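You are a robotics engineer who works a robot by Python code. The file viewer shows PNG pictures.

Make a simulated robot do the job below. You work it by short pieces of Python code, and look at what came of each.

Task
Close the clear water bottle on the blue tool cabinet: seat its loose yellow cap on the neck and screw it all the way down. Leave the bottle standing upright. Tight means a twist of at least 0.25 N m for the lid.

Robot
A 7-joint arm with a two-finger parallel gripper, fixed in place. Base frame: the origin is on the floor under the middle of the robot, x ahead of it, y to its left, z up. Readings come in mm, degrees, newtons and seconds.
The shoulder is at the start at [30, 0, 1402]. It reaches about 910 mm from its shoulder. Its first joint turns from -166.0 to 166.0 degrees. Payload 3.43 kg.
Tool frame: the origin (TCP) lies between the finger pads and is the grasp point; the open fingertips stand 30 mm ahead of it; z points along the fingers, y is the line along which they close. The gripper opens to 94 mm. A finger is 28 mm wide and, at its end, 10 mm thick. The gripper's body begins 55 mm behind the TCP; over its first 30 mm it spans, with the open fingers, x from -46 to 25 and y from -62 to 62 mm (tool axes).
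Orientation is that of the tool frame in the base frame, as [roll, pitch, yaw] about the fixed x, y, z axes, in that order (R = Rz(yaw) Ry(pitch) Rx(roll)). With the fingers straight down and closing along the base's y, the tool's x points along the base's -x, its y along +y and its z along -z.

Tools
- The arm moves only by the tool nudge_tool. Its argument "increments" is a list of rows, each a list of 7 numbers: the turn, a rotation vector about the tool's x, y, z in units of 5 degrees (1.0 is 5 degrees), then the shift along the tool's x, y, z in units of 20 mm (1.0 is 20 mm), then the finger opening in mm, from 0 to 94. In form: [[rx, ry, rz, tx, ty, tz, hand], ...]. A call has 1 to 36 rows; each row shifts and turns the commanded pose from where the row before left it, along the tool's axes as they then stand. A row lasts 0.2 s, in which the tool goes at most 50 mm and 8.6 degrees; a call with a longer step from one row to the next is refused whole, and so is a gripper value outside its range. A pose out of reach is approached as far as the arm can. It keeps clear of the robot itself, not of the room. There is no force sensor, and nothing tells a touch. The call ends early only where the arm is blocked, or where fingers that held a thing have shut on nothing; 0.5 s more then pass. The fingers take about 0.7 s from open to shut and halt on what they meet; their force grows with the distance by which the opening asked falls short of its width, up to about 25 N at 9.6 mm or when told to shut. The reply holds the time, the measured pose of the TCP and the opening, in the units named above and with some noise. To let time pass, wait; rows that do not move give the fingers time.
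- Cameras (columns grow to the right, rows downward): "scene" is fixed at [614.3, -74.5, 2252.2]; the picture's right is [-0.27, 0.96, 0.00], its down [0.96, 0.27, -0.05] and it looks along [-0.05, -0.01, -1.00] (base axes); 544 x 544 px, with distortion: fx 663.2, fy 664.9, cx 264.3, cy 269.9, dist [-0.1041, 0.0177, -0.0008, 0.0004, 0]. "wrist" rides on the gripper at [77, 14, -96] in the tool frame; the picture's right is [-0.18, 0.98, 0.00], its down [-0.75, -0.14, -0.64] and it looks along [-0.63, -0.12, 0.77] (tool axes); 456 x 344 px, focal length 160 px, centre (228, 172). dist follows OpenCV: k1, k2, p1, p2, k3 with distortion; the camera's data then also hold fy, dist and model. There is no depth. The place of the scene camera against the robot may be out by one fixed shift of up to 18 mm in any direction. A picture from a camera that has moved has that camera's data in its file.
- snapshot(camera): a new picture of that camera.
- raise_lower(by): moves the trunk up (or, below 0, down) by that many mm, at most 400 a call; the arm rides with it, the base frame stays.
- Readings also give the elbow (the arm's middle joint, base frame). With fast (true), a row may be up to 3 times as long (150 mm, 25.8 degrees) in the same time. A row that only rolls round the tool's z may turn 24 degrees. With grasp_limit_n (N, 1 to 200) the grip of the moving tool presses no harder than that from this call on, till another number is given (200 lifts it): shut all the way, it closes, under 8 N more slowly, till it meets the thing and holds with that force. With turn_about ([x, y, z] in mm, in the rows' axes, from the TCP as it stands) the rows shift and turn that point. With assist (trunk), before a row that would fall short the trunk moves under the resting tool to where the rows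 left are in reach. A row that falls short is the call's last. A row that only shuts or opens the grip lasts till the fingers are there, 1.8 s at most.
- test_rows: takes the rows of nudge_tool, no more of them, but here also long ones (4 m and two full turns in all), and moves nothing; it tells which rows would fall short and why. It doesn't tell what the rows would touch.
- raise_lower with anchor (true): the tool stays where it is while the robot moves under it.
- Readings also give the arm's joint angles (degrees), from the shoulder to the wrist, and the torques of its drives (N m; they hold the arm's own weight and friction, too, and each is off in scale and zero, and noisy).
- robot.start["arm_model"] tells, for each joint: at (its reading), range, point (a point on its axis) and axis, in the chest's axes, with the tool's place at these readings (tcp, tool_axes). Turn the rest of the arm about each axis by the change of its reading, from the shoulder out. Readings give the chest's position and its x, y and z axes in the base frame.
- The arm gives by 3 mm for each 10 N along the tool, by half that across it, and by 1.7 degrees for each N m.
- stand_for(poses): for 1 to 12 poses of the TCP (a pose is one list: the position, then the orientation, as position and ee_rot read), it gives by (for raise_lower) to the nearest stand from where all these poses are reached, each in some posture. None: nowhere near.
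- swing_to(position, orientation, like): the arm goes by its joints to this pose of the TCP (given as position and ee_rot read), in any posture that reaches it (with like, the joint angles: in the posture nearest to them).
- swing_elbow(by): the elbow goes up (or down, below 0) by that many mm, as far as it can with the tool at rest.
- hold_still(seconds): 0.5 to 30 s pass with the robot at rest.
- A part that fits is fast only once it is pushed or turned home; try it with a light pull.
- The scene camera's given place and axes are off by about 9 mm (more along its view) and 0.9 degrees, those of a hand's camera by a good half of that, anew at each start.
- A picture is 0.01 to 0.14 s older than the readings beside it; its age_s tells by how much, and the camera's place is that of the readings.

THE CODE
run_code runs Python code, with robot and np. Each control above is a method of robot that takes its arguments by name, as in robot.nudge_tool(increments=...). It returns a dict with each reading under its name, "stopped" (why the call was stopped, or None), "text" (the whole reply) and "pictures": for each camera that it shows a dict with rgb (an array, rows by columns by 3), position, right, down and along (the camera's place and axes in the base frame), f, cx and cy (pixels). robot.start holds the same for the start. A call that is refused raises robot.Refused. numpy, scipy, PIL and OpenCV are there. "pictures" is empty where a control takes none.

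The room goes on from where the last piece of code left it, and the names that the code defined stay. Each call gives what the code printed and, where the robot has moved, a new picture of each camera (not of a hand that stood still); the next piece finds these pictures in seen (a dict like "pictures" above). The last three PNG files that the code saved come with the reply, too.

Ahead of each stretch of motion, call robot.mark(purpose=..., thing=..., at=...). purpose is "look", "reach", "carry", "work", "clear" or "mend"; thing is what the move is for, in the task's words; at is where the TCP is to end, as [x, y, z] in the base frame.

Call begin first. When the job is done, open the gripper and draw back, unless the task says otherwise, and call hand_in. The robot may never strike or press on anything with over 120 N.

Request:
begin()

```text
The code runs in /workdir/runs/start0.
t: 0.0
position: [366.0, -144.1, 1360.6]
ee_rot: [179.9, 0.0, 180.0]
opening: 94.0
joint angles: [20.7, 7.9, -2.8, 122.9, 0.5, 49.2, -23.9]
joint torques: [-0.47, -11.8, 0.29, -7.9, 0.04, -0.07, 0.06]
elbow: [110.5, -35.2, 1756.8]
trunk travel left (down, up): [-411.0, 179.0]
chest position: [0.2, -0.3, 1401.0]
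chest axes: [[1.0, 0.0004, -0.0002], [-0.0004, 1.0, 0.0001], [0.0002, -0.0001, 1.0]]
at 0 s; pictures: scene, wrist
```

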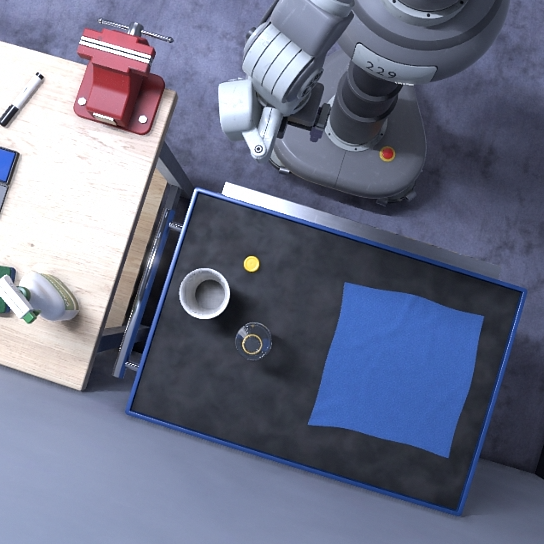

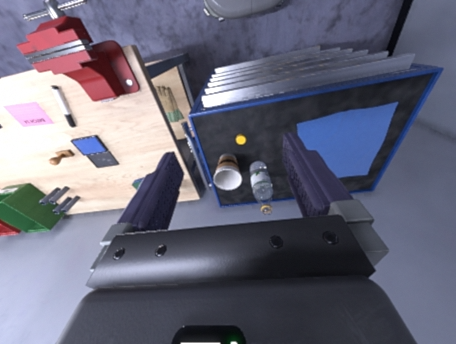

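```python
import numpy as np, cv2
from PIL import Image
s=robot.start
print({k:v for k,v in s.items() if k not in('pictures',)})
for k,p in s['pictures'].items():
    print(k,{a:b for a,b in p.items() if a!='rgb'})
def crop(p,x0,y0,x1,y1,sc,name):
    im=Image.fromarray(p['rgb'] if isinstance(p,dict) else p).crop((x0,y0,x1,y1)).resize((int((x1-x0)*sc),int((y1-y0)*sc)),Image.BICUBIC); im.save(name)
crop(s['pictures']['scene'],165,240,295,380,7,'a.png')
crop(s['pictures']['wrist'],200,120,300,230,9,'b.png')
```

```text
{'stopped': None, 'text': 't: 0.0\nposition: [366.0, -144.1, 1360.6]\nee_rot: [179.9, 0.0, 180.0]\nopening: 94.0\njoint angles: [20.7, 7.9, -2.8, 122.9, 0.5, 49.2, -23.9]\njoint torques: [-0.47, -11.8, 0.29, -7.9, 0.04, -0.07, 0.06]\nelbow: [110.5, -35.2, 1756.8]\ntrunk travel left (down, up): [-411.0, 179.0]\nchest position: [0.2, -0.3, 1401.0]\nchest axes: [[1.0, 0.0004, -0.0002], [-0.0004, 1.0, 0.0001], [0.0002, -0.0001, 1.0]]', 't': 0.0, 'position': [366.0, -144.1, 1360.6], 'ee_rot': [179.9, 0.0, 180.0], 'opening': 94.0, 'joint angles': [20.7, 7.9, -2.8, 122.9, 0.5, 49.2, -23.9], 'joint torques': [-0.47, -11.8, 0.29, -7.9, 0.04, -0.07, 0.06], 'elbow': [110.5, -35.2, 1756.8], 'trunk travel left (down, up)': [-411.0, 179.0], 'chest position': [0.2, -0.3, 1401.0], 'chest axes': [[1.0, 0.0004, -0.0002], [-0.0004, 1.0, 0.0001], [0.0002, -0.0001, 1.0]], 'arm_model': {'at': [20.75, 7.91, -2.83, 122.95, 0.52, 49.15, -23.91], 'range': [[-164.0, 164.0], [-84.0, 118.0], [-147.0, 147.0], [2.0, 147.0], [-164.0, 164.0], [-115.0, 115.0], [-172.0, 172.0]], 'point': [[29.8, 0.1, -165.4], [29.8, 0.1, 0.2], [43.8, -5.2, 108.4], [110.6, -32.5, 355.6], [207.6, -75.1, 313.7], [365.6, -145.1, 164.3], [365.6, -145.1, 94.3]], 'axis': [[0.0002, -0.0001, -1.0], [0.3543, 0.9351, 0.0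], [0.1285, -0.0487, 0.9905], [0.3995, 0.9167, -0.0068], [0.6918, -0.3063, -0.6539], [0.4049, 0.9143, 0.0001], [0.0002, 0.0, -1.0]], 'slides': [False, False, False, False, False, False, False], 'tcp': [365.7, -145.1, -40.7], 'tool_axes': [[-1.0, -0.0005, -0.0002], [-0.0005, 1.0, 0.0], [0.0002, 0.0, -1.0]]}}
scene {'position': array([ 614.3,  -74.5, 2252.2]), 'right': array([-0.2736,  0.9618,  0.    ]), 'down': array([ 0.9606,  0.2733, -0.0499]), 'along': array([-0.048 , -0.0137, -0.9988]), 'f': 663.2, 'cx': 264.3, 'cy': 269.9, 'fy': 664.9, 'dist': array([-0.1041,  0.0177, -0.0008,  0.0004,  0.    ]), 'model': 'radial', 'age_s': 0.069}
wrist {'position': array([ 289.9, -130.7, 1455.8]), 'right': array([0.1839, 0.983 , 0.0012]), 'down': array([ 0.7535, -0.1418,  0.642 ]), 'along': array([ 0.6313, -0.1172, -0.7667]), 'f': 159.8, 'cx': 228.0, 'cy': 172.0, 'age_s': 0.035}
at 0 s; pictures: a.png, b.png
```

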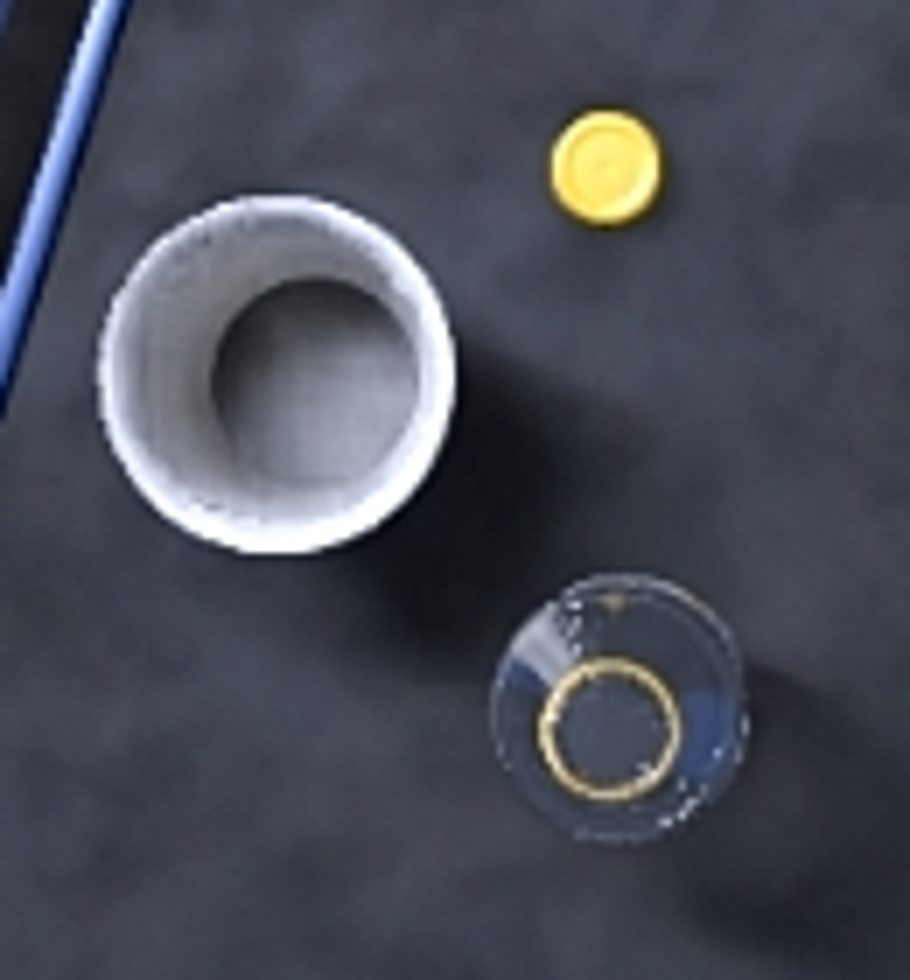

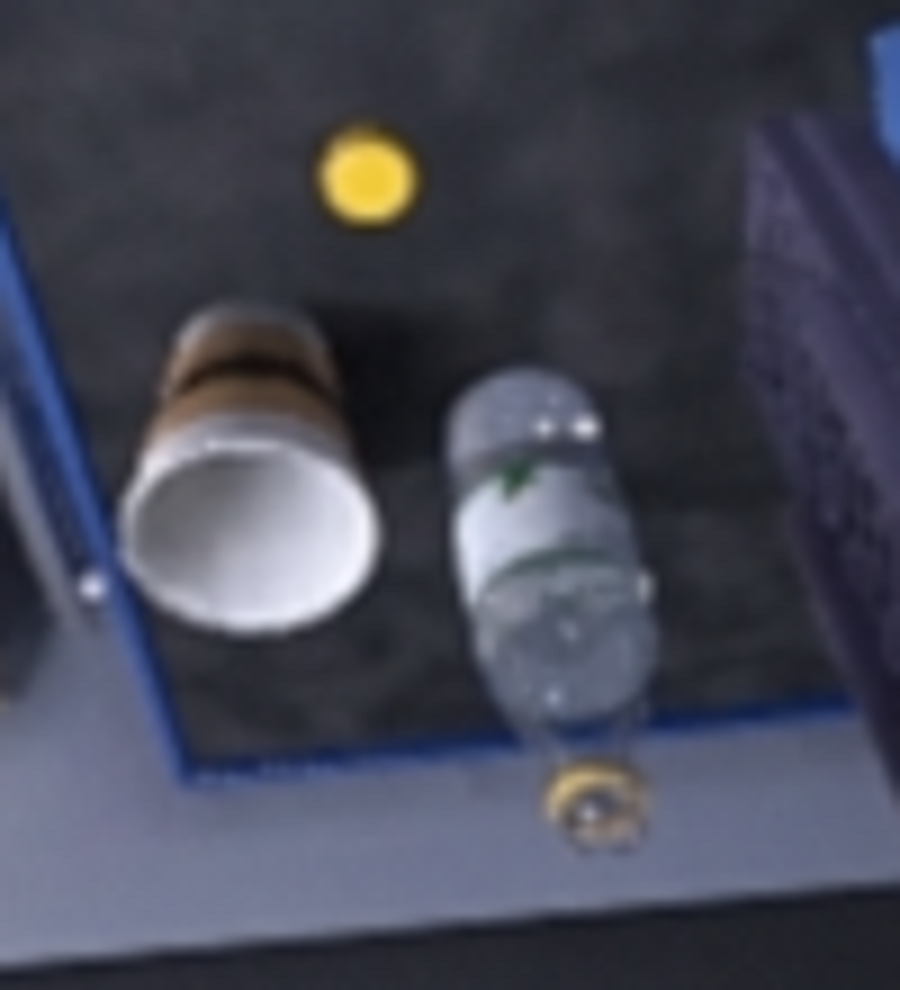

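```python
from scipy.spatial.transform import Rotation as Rot
def ray(p,u,v):
    fx=p['f']; fy=p.get('fy',fx)
    if 'dist' in p and p['dist'] is not None:
        K=np.array([[fx,0,p['cx']],[0,fy,p['cy']],[0,0,1.]])
        x,y=cv2.undistortPoints(np.array([[[u,v]]],float),K,np.array(p['dist'],float))[0,0]
    else:
        x=(u-p['cx'])/fx;y=(v-p['cy'])/fy
    d=x*np.array(p['right'])+y*np.array(p['down'])+np.array(p['along'])
    return np.array(p['position'],float),d/np.linalg.norm(d)
def proj(p,P):
    P=np.atleast_2d(P)-p['position']
    c=np.stack([P@p['right'],P@p['down'],P@p['along']],1)
    fx=p['f']; fy=p.get('fy',fx)
    K=np.array([[fx,0,p['cx']],[0,fy,p['cy']],[0,0,1.]])
    d=np.array(p['dist'],float) if 'dist' in p else np.zeros(5)
    return cv2.projectPoints(c,np.zeros(3),np.zeros(3),K,d)[0][:,0]
def tri(rs):
    A=np.zeros((3,3));b=np.zeros(3)
    for o,d in rs:
        M=np.eye(3)-np.outer(d,d);A+=M;b+=M@o
    X=np.linalg.solve(A,b)
    return X,[np.linalg.norm(np.cross(X-o,d)) for o,d in rs]
def atz(p,u,v,z):
    o,d=ray(p,u,v); return o+d*(z-o[2])/d[2]
S=s['pictures']['scene'];W=s['pictures']['wrist']
pairs={'cap':((165+606/7-.5,240+167/7-.5),(200+368/9-.5,120+180/9-.5)),
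'ring':((165+610/7-.5,240+729/7-.5),(200+597/9-.5,120+797/9-.5)),
'cup':((165+278/7-.5,240+374/7-.5),(200+251/9-.5,120+535/9-.5)),
'cornerNL':((197,189),(190,115)),'cornerFL':((127,412),(220,207)),'cornerNR':((526,290),(442,68)),'cornerFR':((461,514),(373,190))}
for k,(a,b) in pairs.items():
    print(k,tri([ray(S,*a),ray(W,*b)]))
crop(S,0,0,544,544,2,'a.png');crop(W,0,0,456,344,2.5,'b.png')
```

```text
cap (array([ 548.53155398, -128.40452374,  983.60074365]), [np.float64(8.697764400980196), np.float64(8.697764400980178)])
ring (array([ 684.32285892,  -83.99671404, 1164.9671475 ]), [np.float64(7.66746786571962), np.float64(7.667467865719626)])
cup (array([ 625.54653607, -188.21423396, 1082.04099688]), [np.float64(6.746661508973879), np.float64(6.7466615089737445)])
cornerNL (array([ 438.54591254, -263.48145047,  996.18622635]), [np.float64(5.9164405774560995), np.float64(5.91644057745598)])
cornerFL (array([ 886.35800547, -275.44023411,  981.3357505 ]), [np.float64(4.802293157800107), np.float64(4.802293157799989)])
cornerNR (array([450.99692257, 416.08882092, 957.25340675]), [np.float64(2.9525515595809773), np.float64(2.952551559580889)])
cornerFR (array([905.81606227, 402.59000266, 971.41666573]), [np.float64(3.133409385827533), np.float64(3.1334093858274756)])
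at 0 s; pictures: a.png, b.png
```

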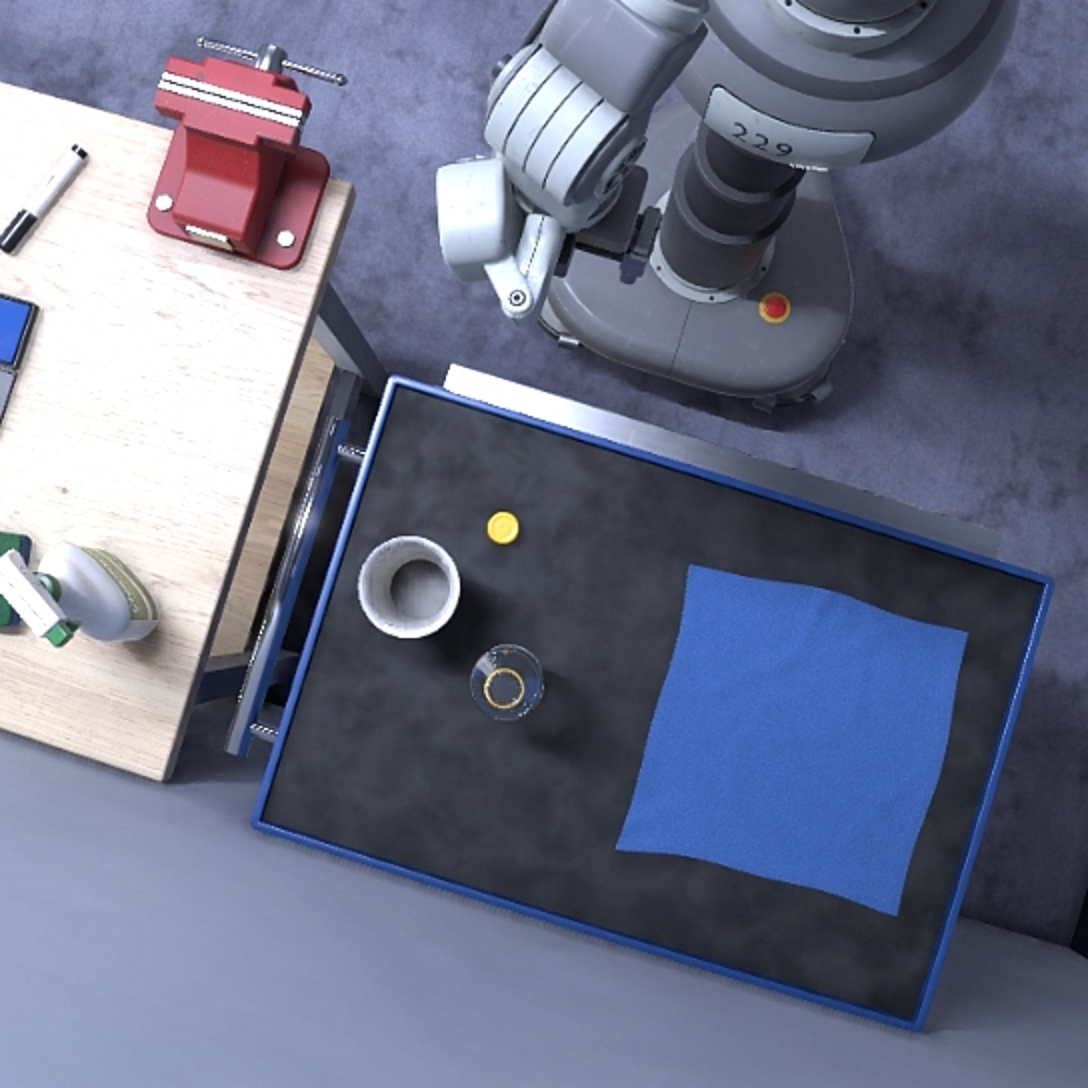

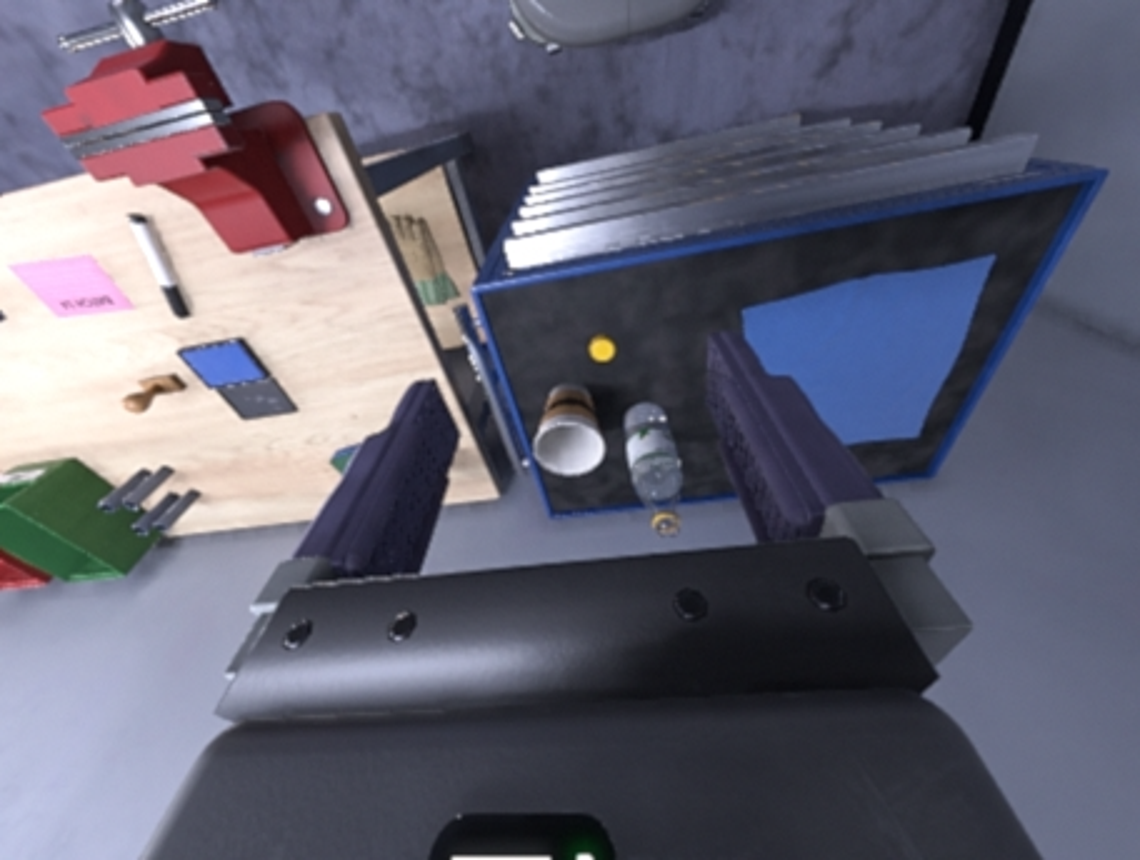

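```python
def grab(cam,n=6):
    rs=[robot.snapshot(camera=cam) for _ in range(n)]
    p=dict(rs[-1]['pictures'][cam])
    p['rgbf']=np.mean([r['pictures'][cam]['rgb'].astype(float) for r in rs],0)
    p['rgb']=np.clip(p['rgbf']+.5,0,255).astype(np.uint8)
    for k in('position','right','down','along'):
        p[k]=np.mean([r['pictures'][cam][k] for r in rs],0)
    p['rs']=rs
    return p
S0=grab('scene',8);W0=grab('wrist',8)
print(W0['rs'][0]['text']); print(W0['rs'][0].keys())
for r in W0['rs']: print(r.get('t'),r.get('position'),r.get('ee_rot'),r.get('joint torques'),r['pictures']['wrist']['position'])
print(robot.stand_for(poses=[[548,-128,1000,180,0,142],[684,-84,1200,180,0,-40],[684,-84,1260,180,0,90]]))
print(robot.test_rows(increments=[[0,0,0,-182/20,16/20,200/20,50],[0,0,38/5,0,0,0,50],[0,0,0,0,0,8,50]]))
crop(S0,165,240,295,380,7,'a.png');crop(W0,200,120,300,230,9,'b.png');crop(S0,200,0,400,200,5,'c.png')
```

```text
taken
dict_keys(['stopped', 'text', 'taken', 'pictures'])
None None None None [ 289.9 -130.7 1455.8]
None None None None [ 289.9 -130.7 1455.8]
None None None None [ 289.9 -130.7 1455.8]
None None None None [ 289.9 -130.7 1455.8]
None None None None [ 289.9 -130.7 1455.8]
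None None None None [ 289.9 -130.7 1455.8]
None None None None [ 289.9 -130.7 1455.8]
None None None None [ 289.9 -130.7 1455.8]
{'stopped': None, 'text': 'by: 0.0', 'by': 0.0, 'pictures': {}}
{'stopped': None, 'text': 'every row is in reach', 'every row is in reach': '', 'pictures': {}}
at 0 s; pictures: scene, wrist, a.png, b.png, c.png
```

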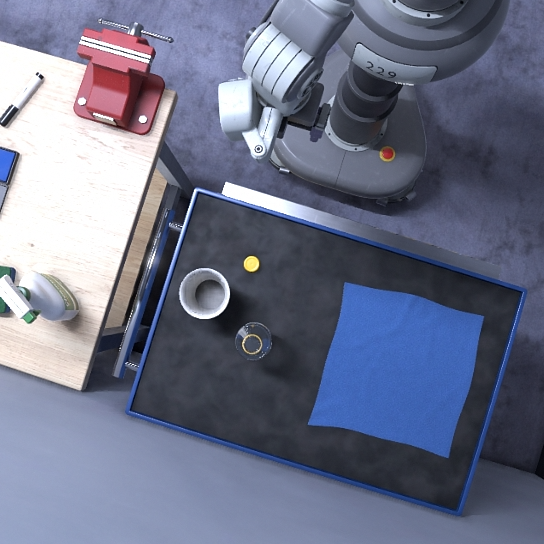

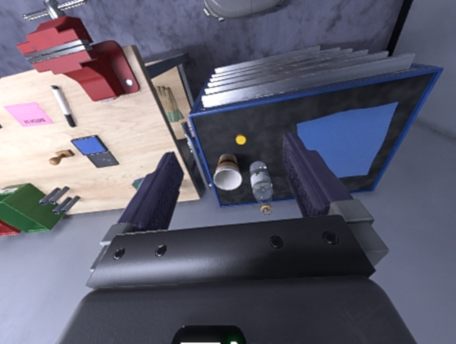

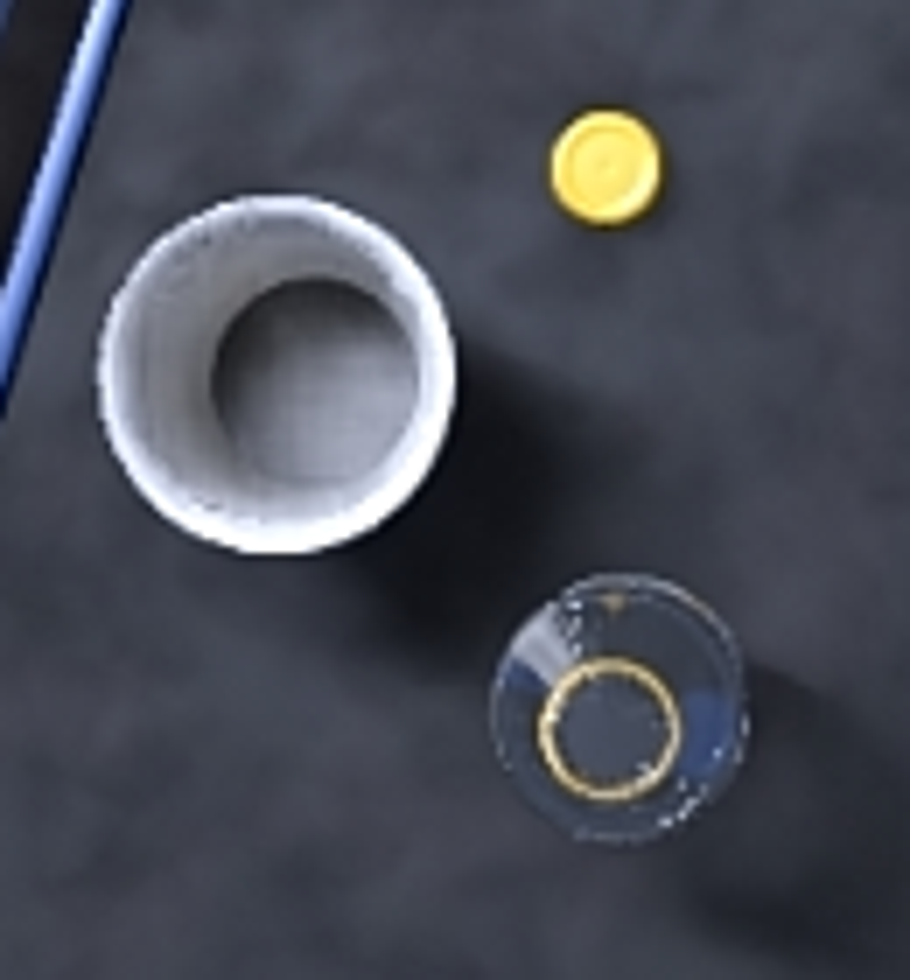

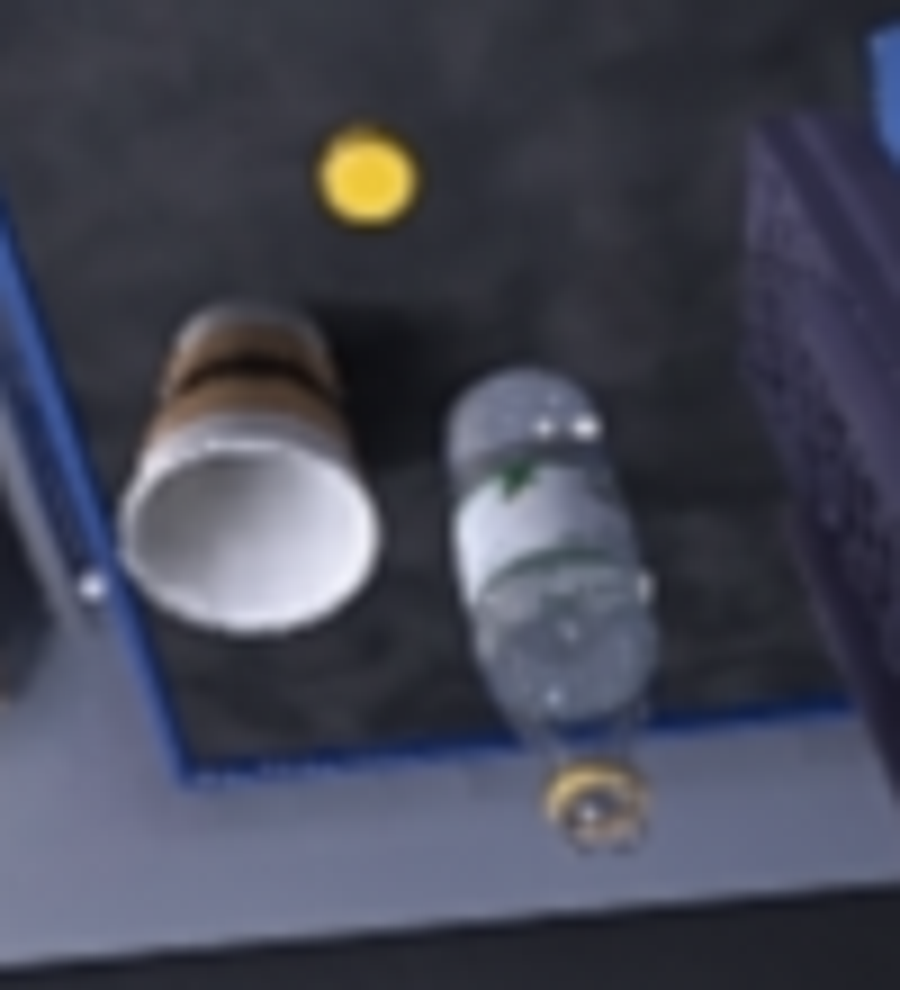

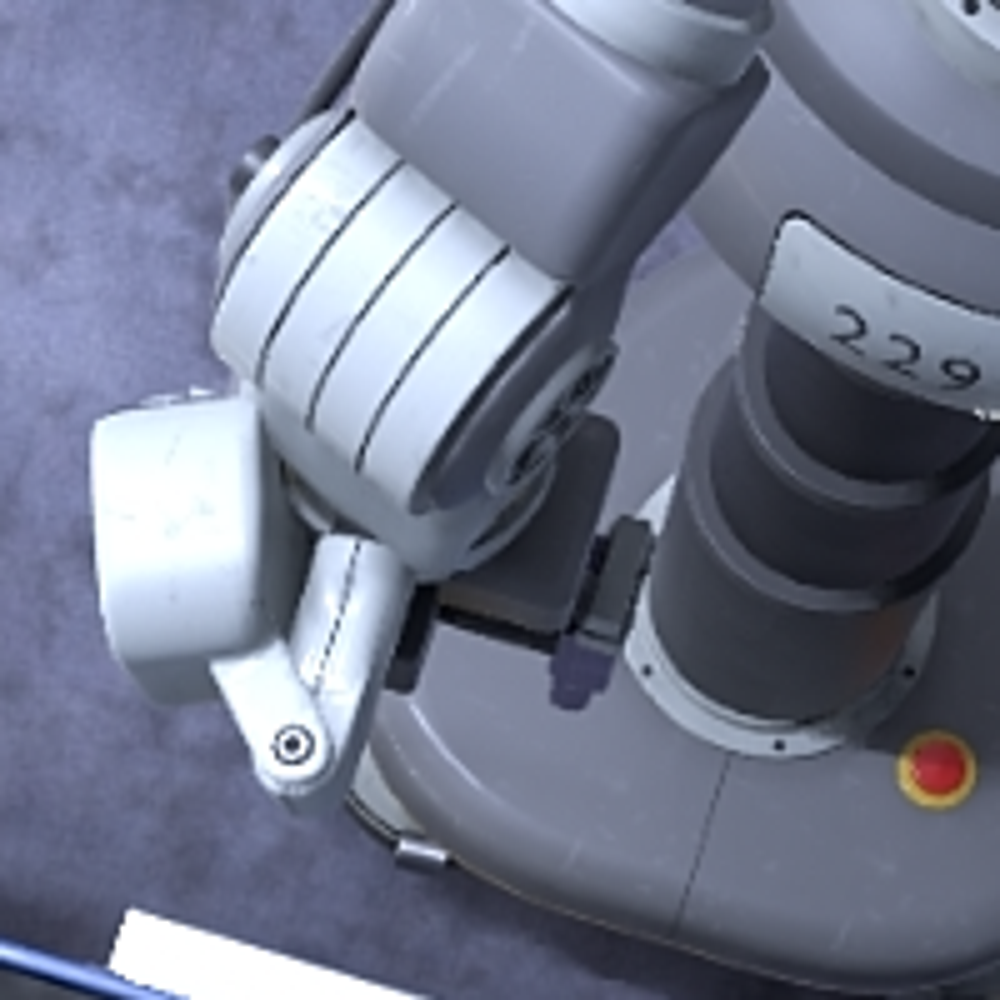

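```python
def Rm(rpy): return Rot.from_euler('xyz',rpy,degrees=True).as_matrix()
def Rdown(a): # a: turn about base z from the start orientation (ccw +)
    return Rm([180,0,180+a])
cmd={'p':np.array(s['position'],float),'R':Rm([180,0,180]),'a':0.0,'h':94.0}
log=[]
def prof(n,ease=True):
    t=np.arange(1,n+1)/n
    return (t*t*(3-2*t)) if ease else t
def rows_for(ways):
    p=cmd['p'].copy();R=cmd['R'].copy();rows=[]
    for (q,Q,h) in ways:
        d=R.T@(np.array(q)-p); rv=Rot.from_matrix(R.T@Q).as_rotvec(degrees=True)
        rows.append([*map(float,rv/5),*map(float,d/20),float(h)]); p=np.array(q,float);R=Q
    return rows
def show(r):
    print({k:r.get(k) for k in('t','position','ee_rot','opening','joint angles','joint torques','chest position','stopped')})
def run(ways,a,**kw):
    rows=rows_for(ways)
    r=robot.nudge_tool(increments=rows,**kw)
    cmd['p']=np.array(ways[-1][0],float);cmd['R']=ways[-1][1];cmd['h']=ways[-1][2];cmd['a']=a
    log.append((dict(cmd),{k:v for k,v in r.items() if k!='pictures'})); print('cmd',cmd['p'].round(1),a); show(r)
    return r
def go(p,a=None,h=None,n=8,ease=True,**kw):
    a=cmd['a'] if a is None else a; h=cmd['h'] if h is None else h
    p=np.array(p,float)
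    ways=[(cmd['p']+(p-cmd['p'])*t,Rdown(cmd['a']+(a-cmd['a'])*t),h) for t in prof(n,ease)]
    return run(ways,a,**kw)
views=[]
def view(r,n=6):
    w=grab('wrist',n); w.pop('rs'); w['tcp']=np.array(r['position'],float); w['R']=Rm(r['ee_rot']); w['open']=r['opening']; w['cmd']=dict(cmd); w['r']={k:v for k,v in r.items() if k!='pictures'}
    views.append(w); return w
V0=view(s)
robot.mark(purpose='reach',thing='yellow cap',at=[548,-128,1005])
r=go([525,-130,1235],a=-33,h=56,n=10)
V1=view(r); S1=grab('scene')
crop(V1,0,0,456,344,2.5,'b.png');crop(S1,150,130,370,380,4.5,'a.png')
```

```text
cmd [ 525. -130. 1235.] -33
{'t': 2.5, 'position': [524.9, -129.3, 1235.1], 'ee_rot': [180.0, -0.1, 147.0], 'opening': 56.0, 'joint angles': [9.9, 38.9, -6.7, 98.6, 6.3, 42.9, 13.2], 'joint torques': [-0.29, -20.69, -0.25, -7.03, 0.03, -0.12, 0.02], 'chest position': [0.4, -0.1, 1401.0], 'stopped': None}
at 2 s; pictures: scene, wrist, b.png, a.png
```

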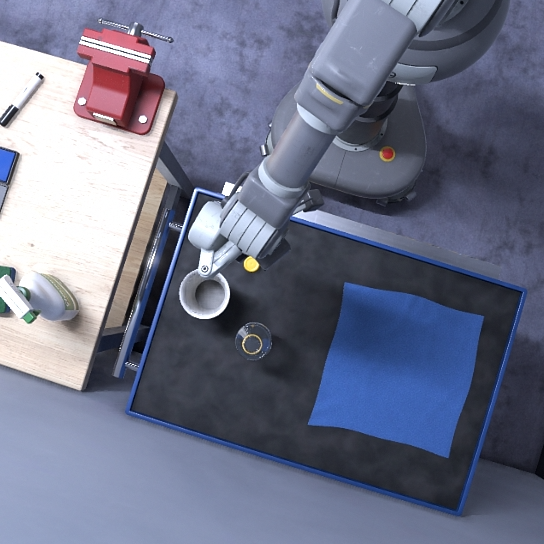

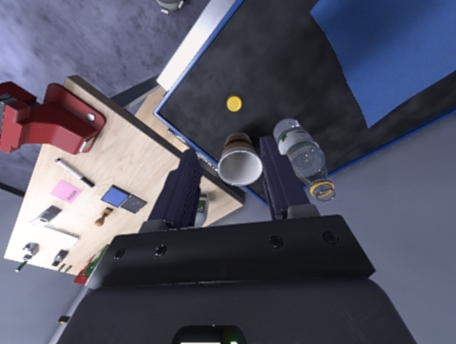

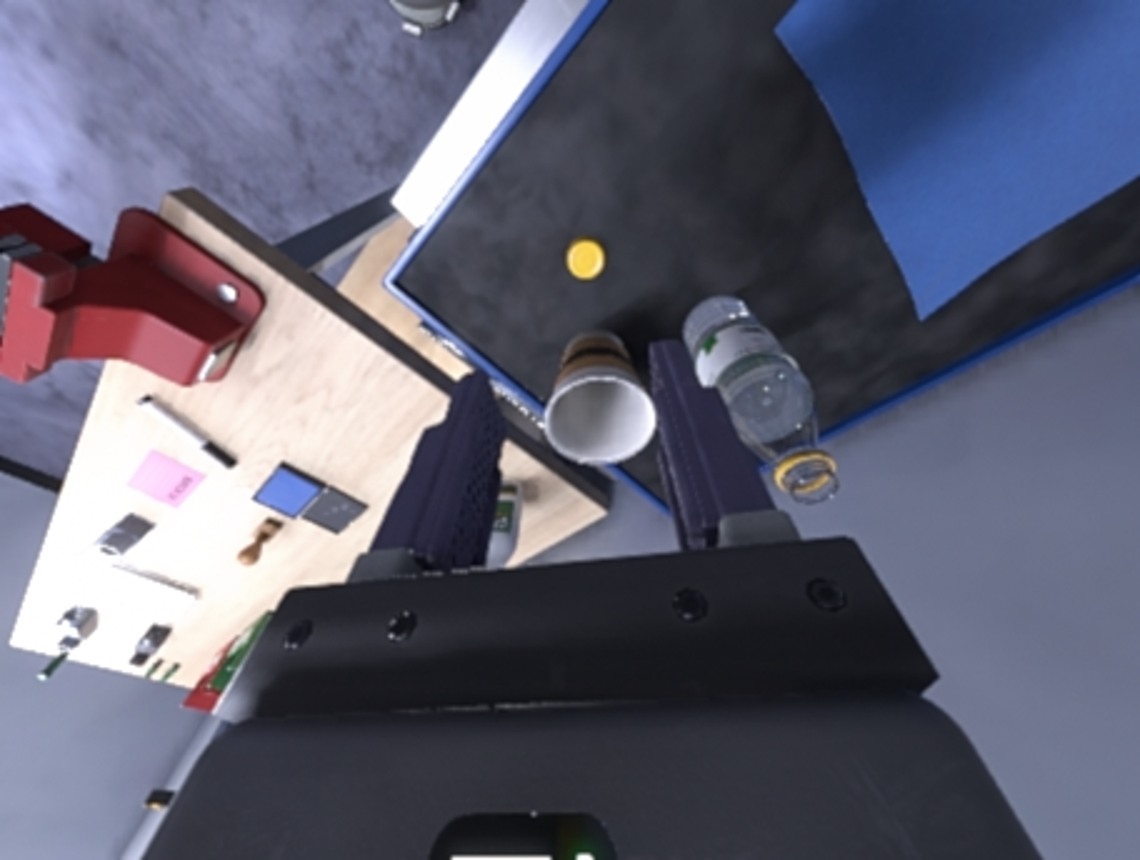

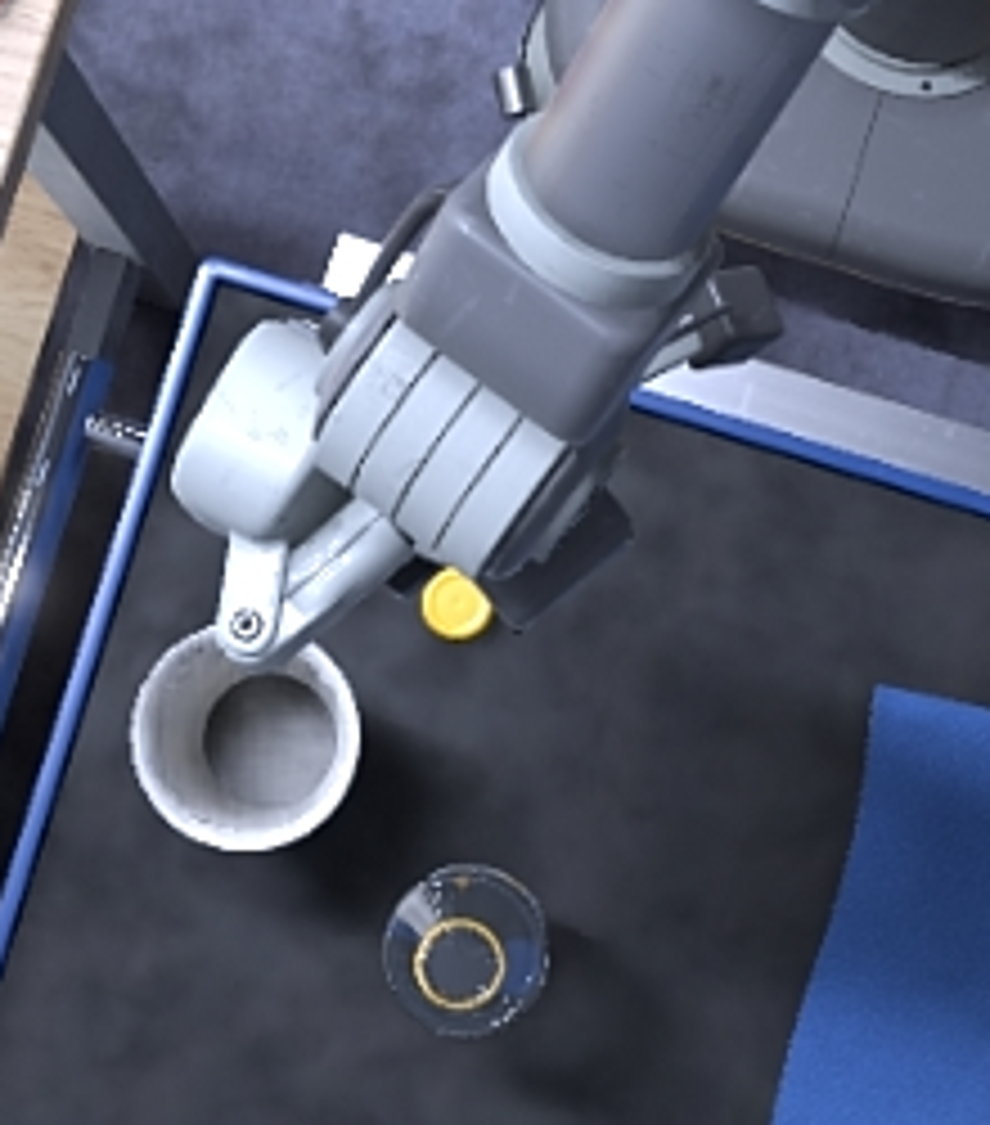

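```python
from PIL import ImageDraw
def zoom(p,x0,y0,x1,y1,sc,name=None,gamma=1.0,curves=(),pts=(),step=10):
    a=p['rgbf'] if 'rgbf' in p else p['rgb'].astype(float)
    a=(255*(np.clip(a,0,255)/255)**gamma).astype(np.uint8)
    im=Image.fromarray(a).crop((x0,y0,x1,y1)).resize((int((x1-x0)*sc),int((y1-y0)*sc)),Image.BICUBIC)
    d=ImageDraw.Draw(im)
    T=lambda u,v:((u-x0+.5)*sc,(v-y0+.5)*sc)
    for u in range(-(-x0//step)*step,x1,step):
        X,_=T(u,0); d.line([X,0,X,8],fill=(0,255,0)); d.text((X+2,8),str(u),fill=(0,255,0))
    for v in range(-(-y0//step)*step,y1,step):
        _,Y=T(0,v); d.line([0,Y,8,Y],fill=(0,255,0)); d.text((10,Y-4),str(v),fill=(0,255,0))
    cols=[(255,0,0),(0,255,255),(0,255,0),(255,0,255),(255,128,0)]
    for i,c in enumerate(curves): d.line([T(*q) for q in c],fill=cols[i%5])
    for q in pts:
        X,Y=T(*q); d.ellipse([X-2,Y-2,X+2,Y+2],outline=(255,0,0))
    if name: im.save(name)
    return im
def circ(c,r,n=72):
    t=np.linspace(0,2*np.pi,n+1); return np.array(c)+np.stack([r*np.cos(t),r*np.sin(t),0*t],1)
def yc(p,u,v,rad=12):
    a=p['rgbf']; y=np.clip((a[...,0]+a[...,1])/2-a[...,2],0,None)
    yy,xx=np.mgrid[:a.shape[0],:a.shape[1]]; m=((xx-u)**2+(yy-v)**2<rad**2)
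    w=np.clip((y-20)/80,0,1)*m; return (w*xx).sum()/w.sum(),(w*yy).sum()/w.sum(),w.sum()
print(yc(V0,240,140),yc(V1,234,103),yc(S0,251,263))
print(tri([ray(V0,*yc(V0,240,140)[:2]),ray(V1,*yc(V1,234,103)[:2])]))
for V in (V0,V1): print(V['R'].T@(V['position']-V['tcp']),V['R'].T@V['right'],V['R'].T@V['down'],V['R'].T@V['along'])
zoom(V1,210,85,345,210,8,'a.png',0.8)
zoom(V1,135,125,325,240,6,'b.png',0.5)
zoom(V0,100,120,380,250,4.5,'c.png',0.6)
```

```text
(np.float64(240.39630735041413), np.float64(139.27857668901896), np.float64(80.62187499999999)) (np.float64(233.7591964608473), np.float64(102.99511128707418), np.float64(181.54062499999998)) (np.float64(251.0765800528275), np.float64(263.47476768608976), np.float64(196.39375000000004))
(array([ 550.96312309, -137.68016822,  979.40918224]), [np.float64(0.7735587732116148), np.float64(0.7735587732116046)])
[ 76.1         13.56613485 -95.1764676 ] [-1.83900000e-01  9.83000597e-01  5.15659611e-04] [-0.7535     -0.14067928 -0.64224651] [-0.6313     -0.11853796  0.76649428]
[ 76.60889151  13.79070483 -94.66643651] [-1.83227526e-01  9.83095320e-01 -4.19792838e-04] [-0.75479435 -0.14093866 -0.64071834] [-0.62994875 -0.11713252  0.7677017 ]
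at 2 s; pictures: a.png, b.png, c.png
```

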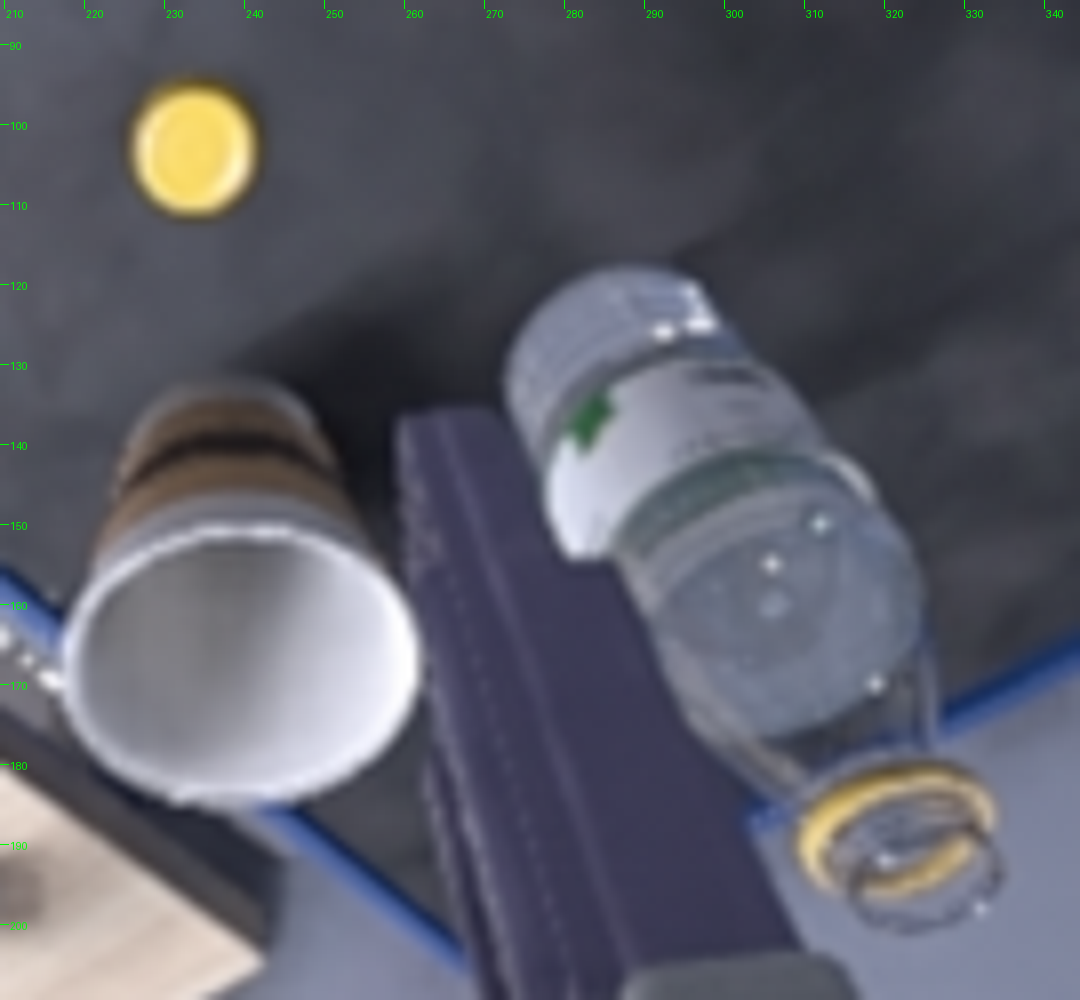

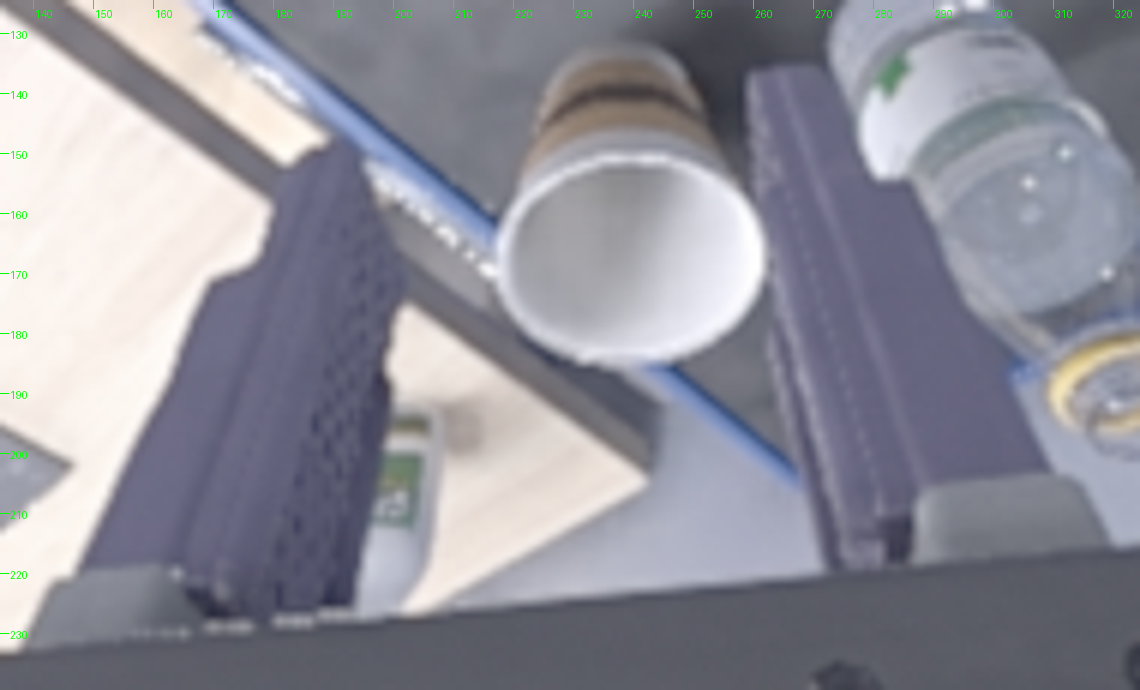

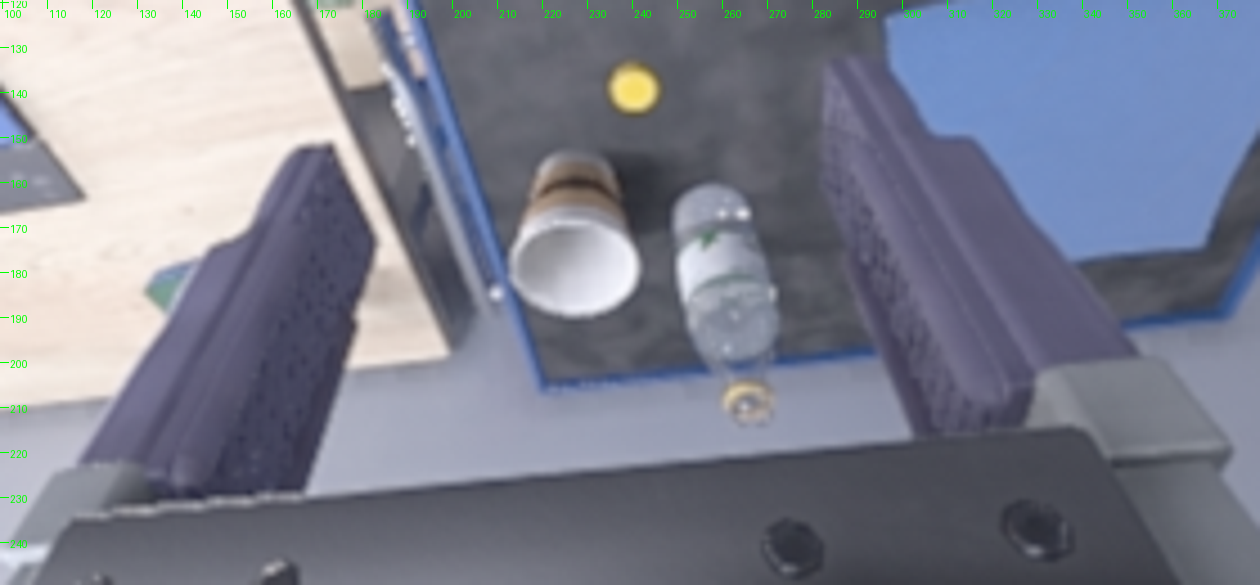

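```python
Rc0=np.array([[-.1835,.983,0],[-.7541,-.1408,-.6415],[-.6306,-.1178,.7671]]); u_,_,v_=np.linalg.svd(Rc0); Rc0=u_@v_
tc0=np.array([76.7,14,-95.6])
def toolcam(t=tc0,Rc=Rc0,f=159.8,cx=227.5,cy=171.5): return dict(position=np.array(t),right=Rc[0],down=Rc[1],along=Rc[2],f=f,cx=cx,cy=cy)
C=toolcam()
for o in (94,56):
    for sy in(-1,1):
        print(o,sy,proj(C,np.array([[14,sy*o/2,30],[-14,sy*o/2,30],[14,sy*(o/2+10),30]])).round(1).tolist())
print('cup',tri([ray(V0,227.4,179),ray(V1,239.5,167.5)]))
print('ring',tri([ray(V0,265.7,208),ray(V1,321.5,188.2)]))
zoom(V0,0,0,230,240,5,'a.png',1.2)
zoom(V1,0,50,250,290,4.8,'b.png',1.5)
zoom(S0,0,0,220,420,3,'c.png',1.2,step=20)
```

```text
94 -1 [[173.4, 143.9], [184.4, 167.9], [162.9, 145.7]]
94 1 [[280.7, 125.6], [279.9, 153.5], [293.2, 123.4]]
56 -1 [[193.7, 140.4], [202.7, 165.2], [182.9, 142.3]]
56 1 [[257.6, 129.5], [259.5, 156.6], [269.7, 127.5]]
cup (array([ 626.46267481, -194.9387204 , 1080.51699456]), [np.float64(0.5493867671403468), np.float64(0.5493867671405457)])
ring (array([ 681.33039699,  -92.32612572, 1167.51284782]), [np.float64(0.05175488536103456), np.float64(0.05175488536115484)])
at 2 s; pictures: a.png, b.png, c.png
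```

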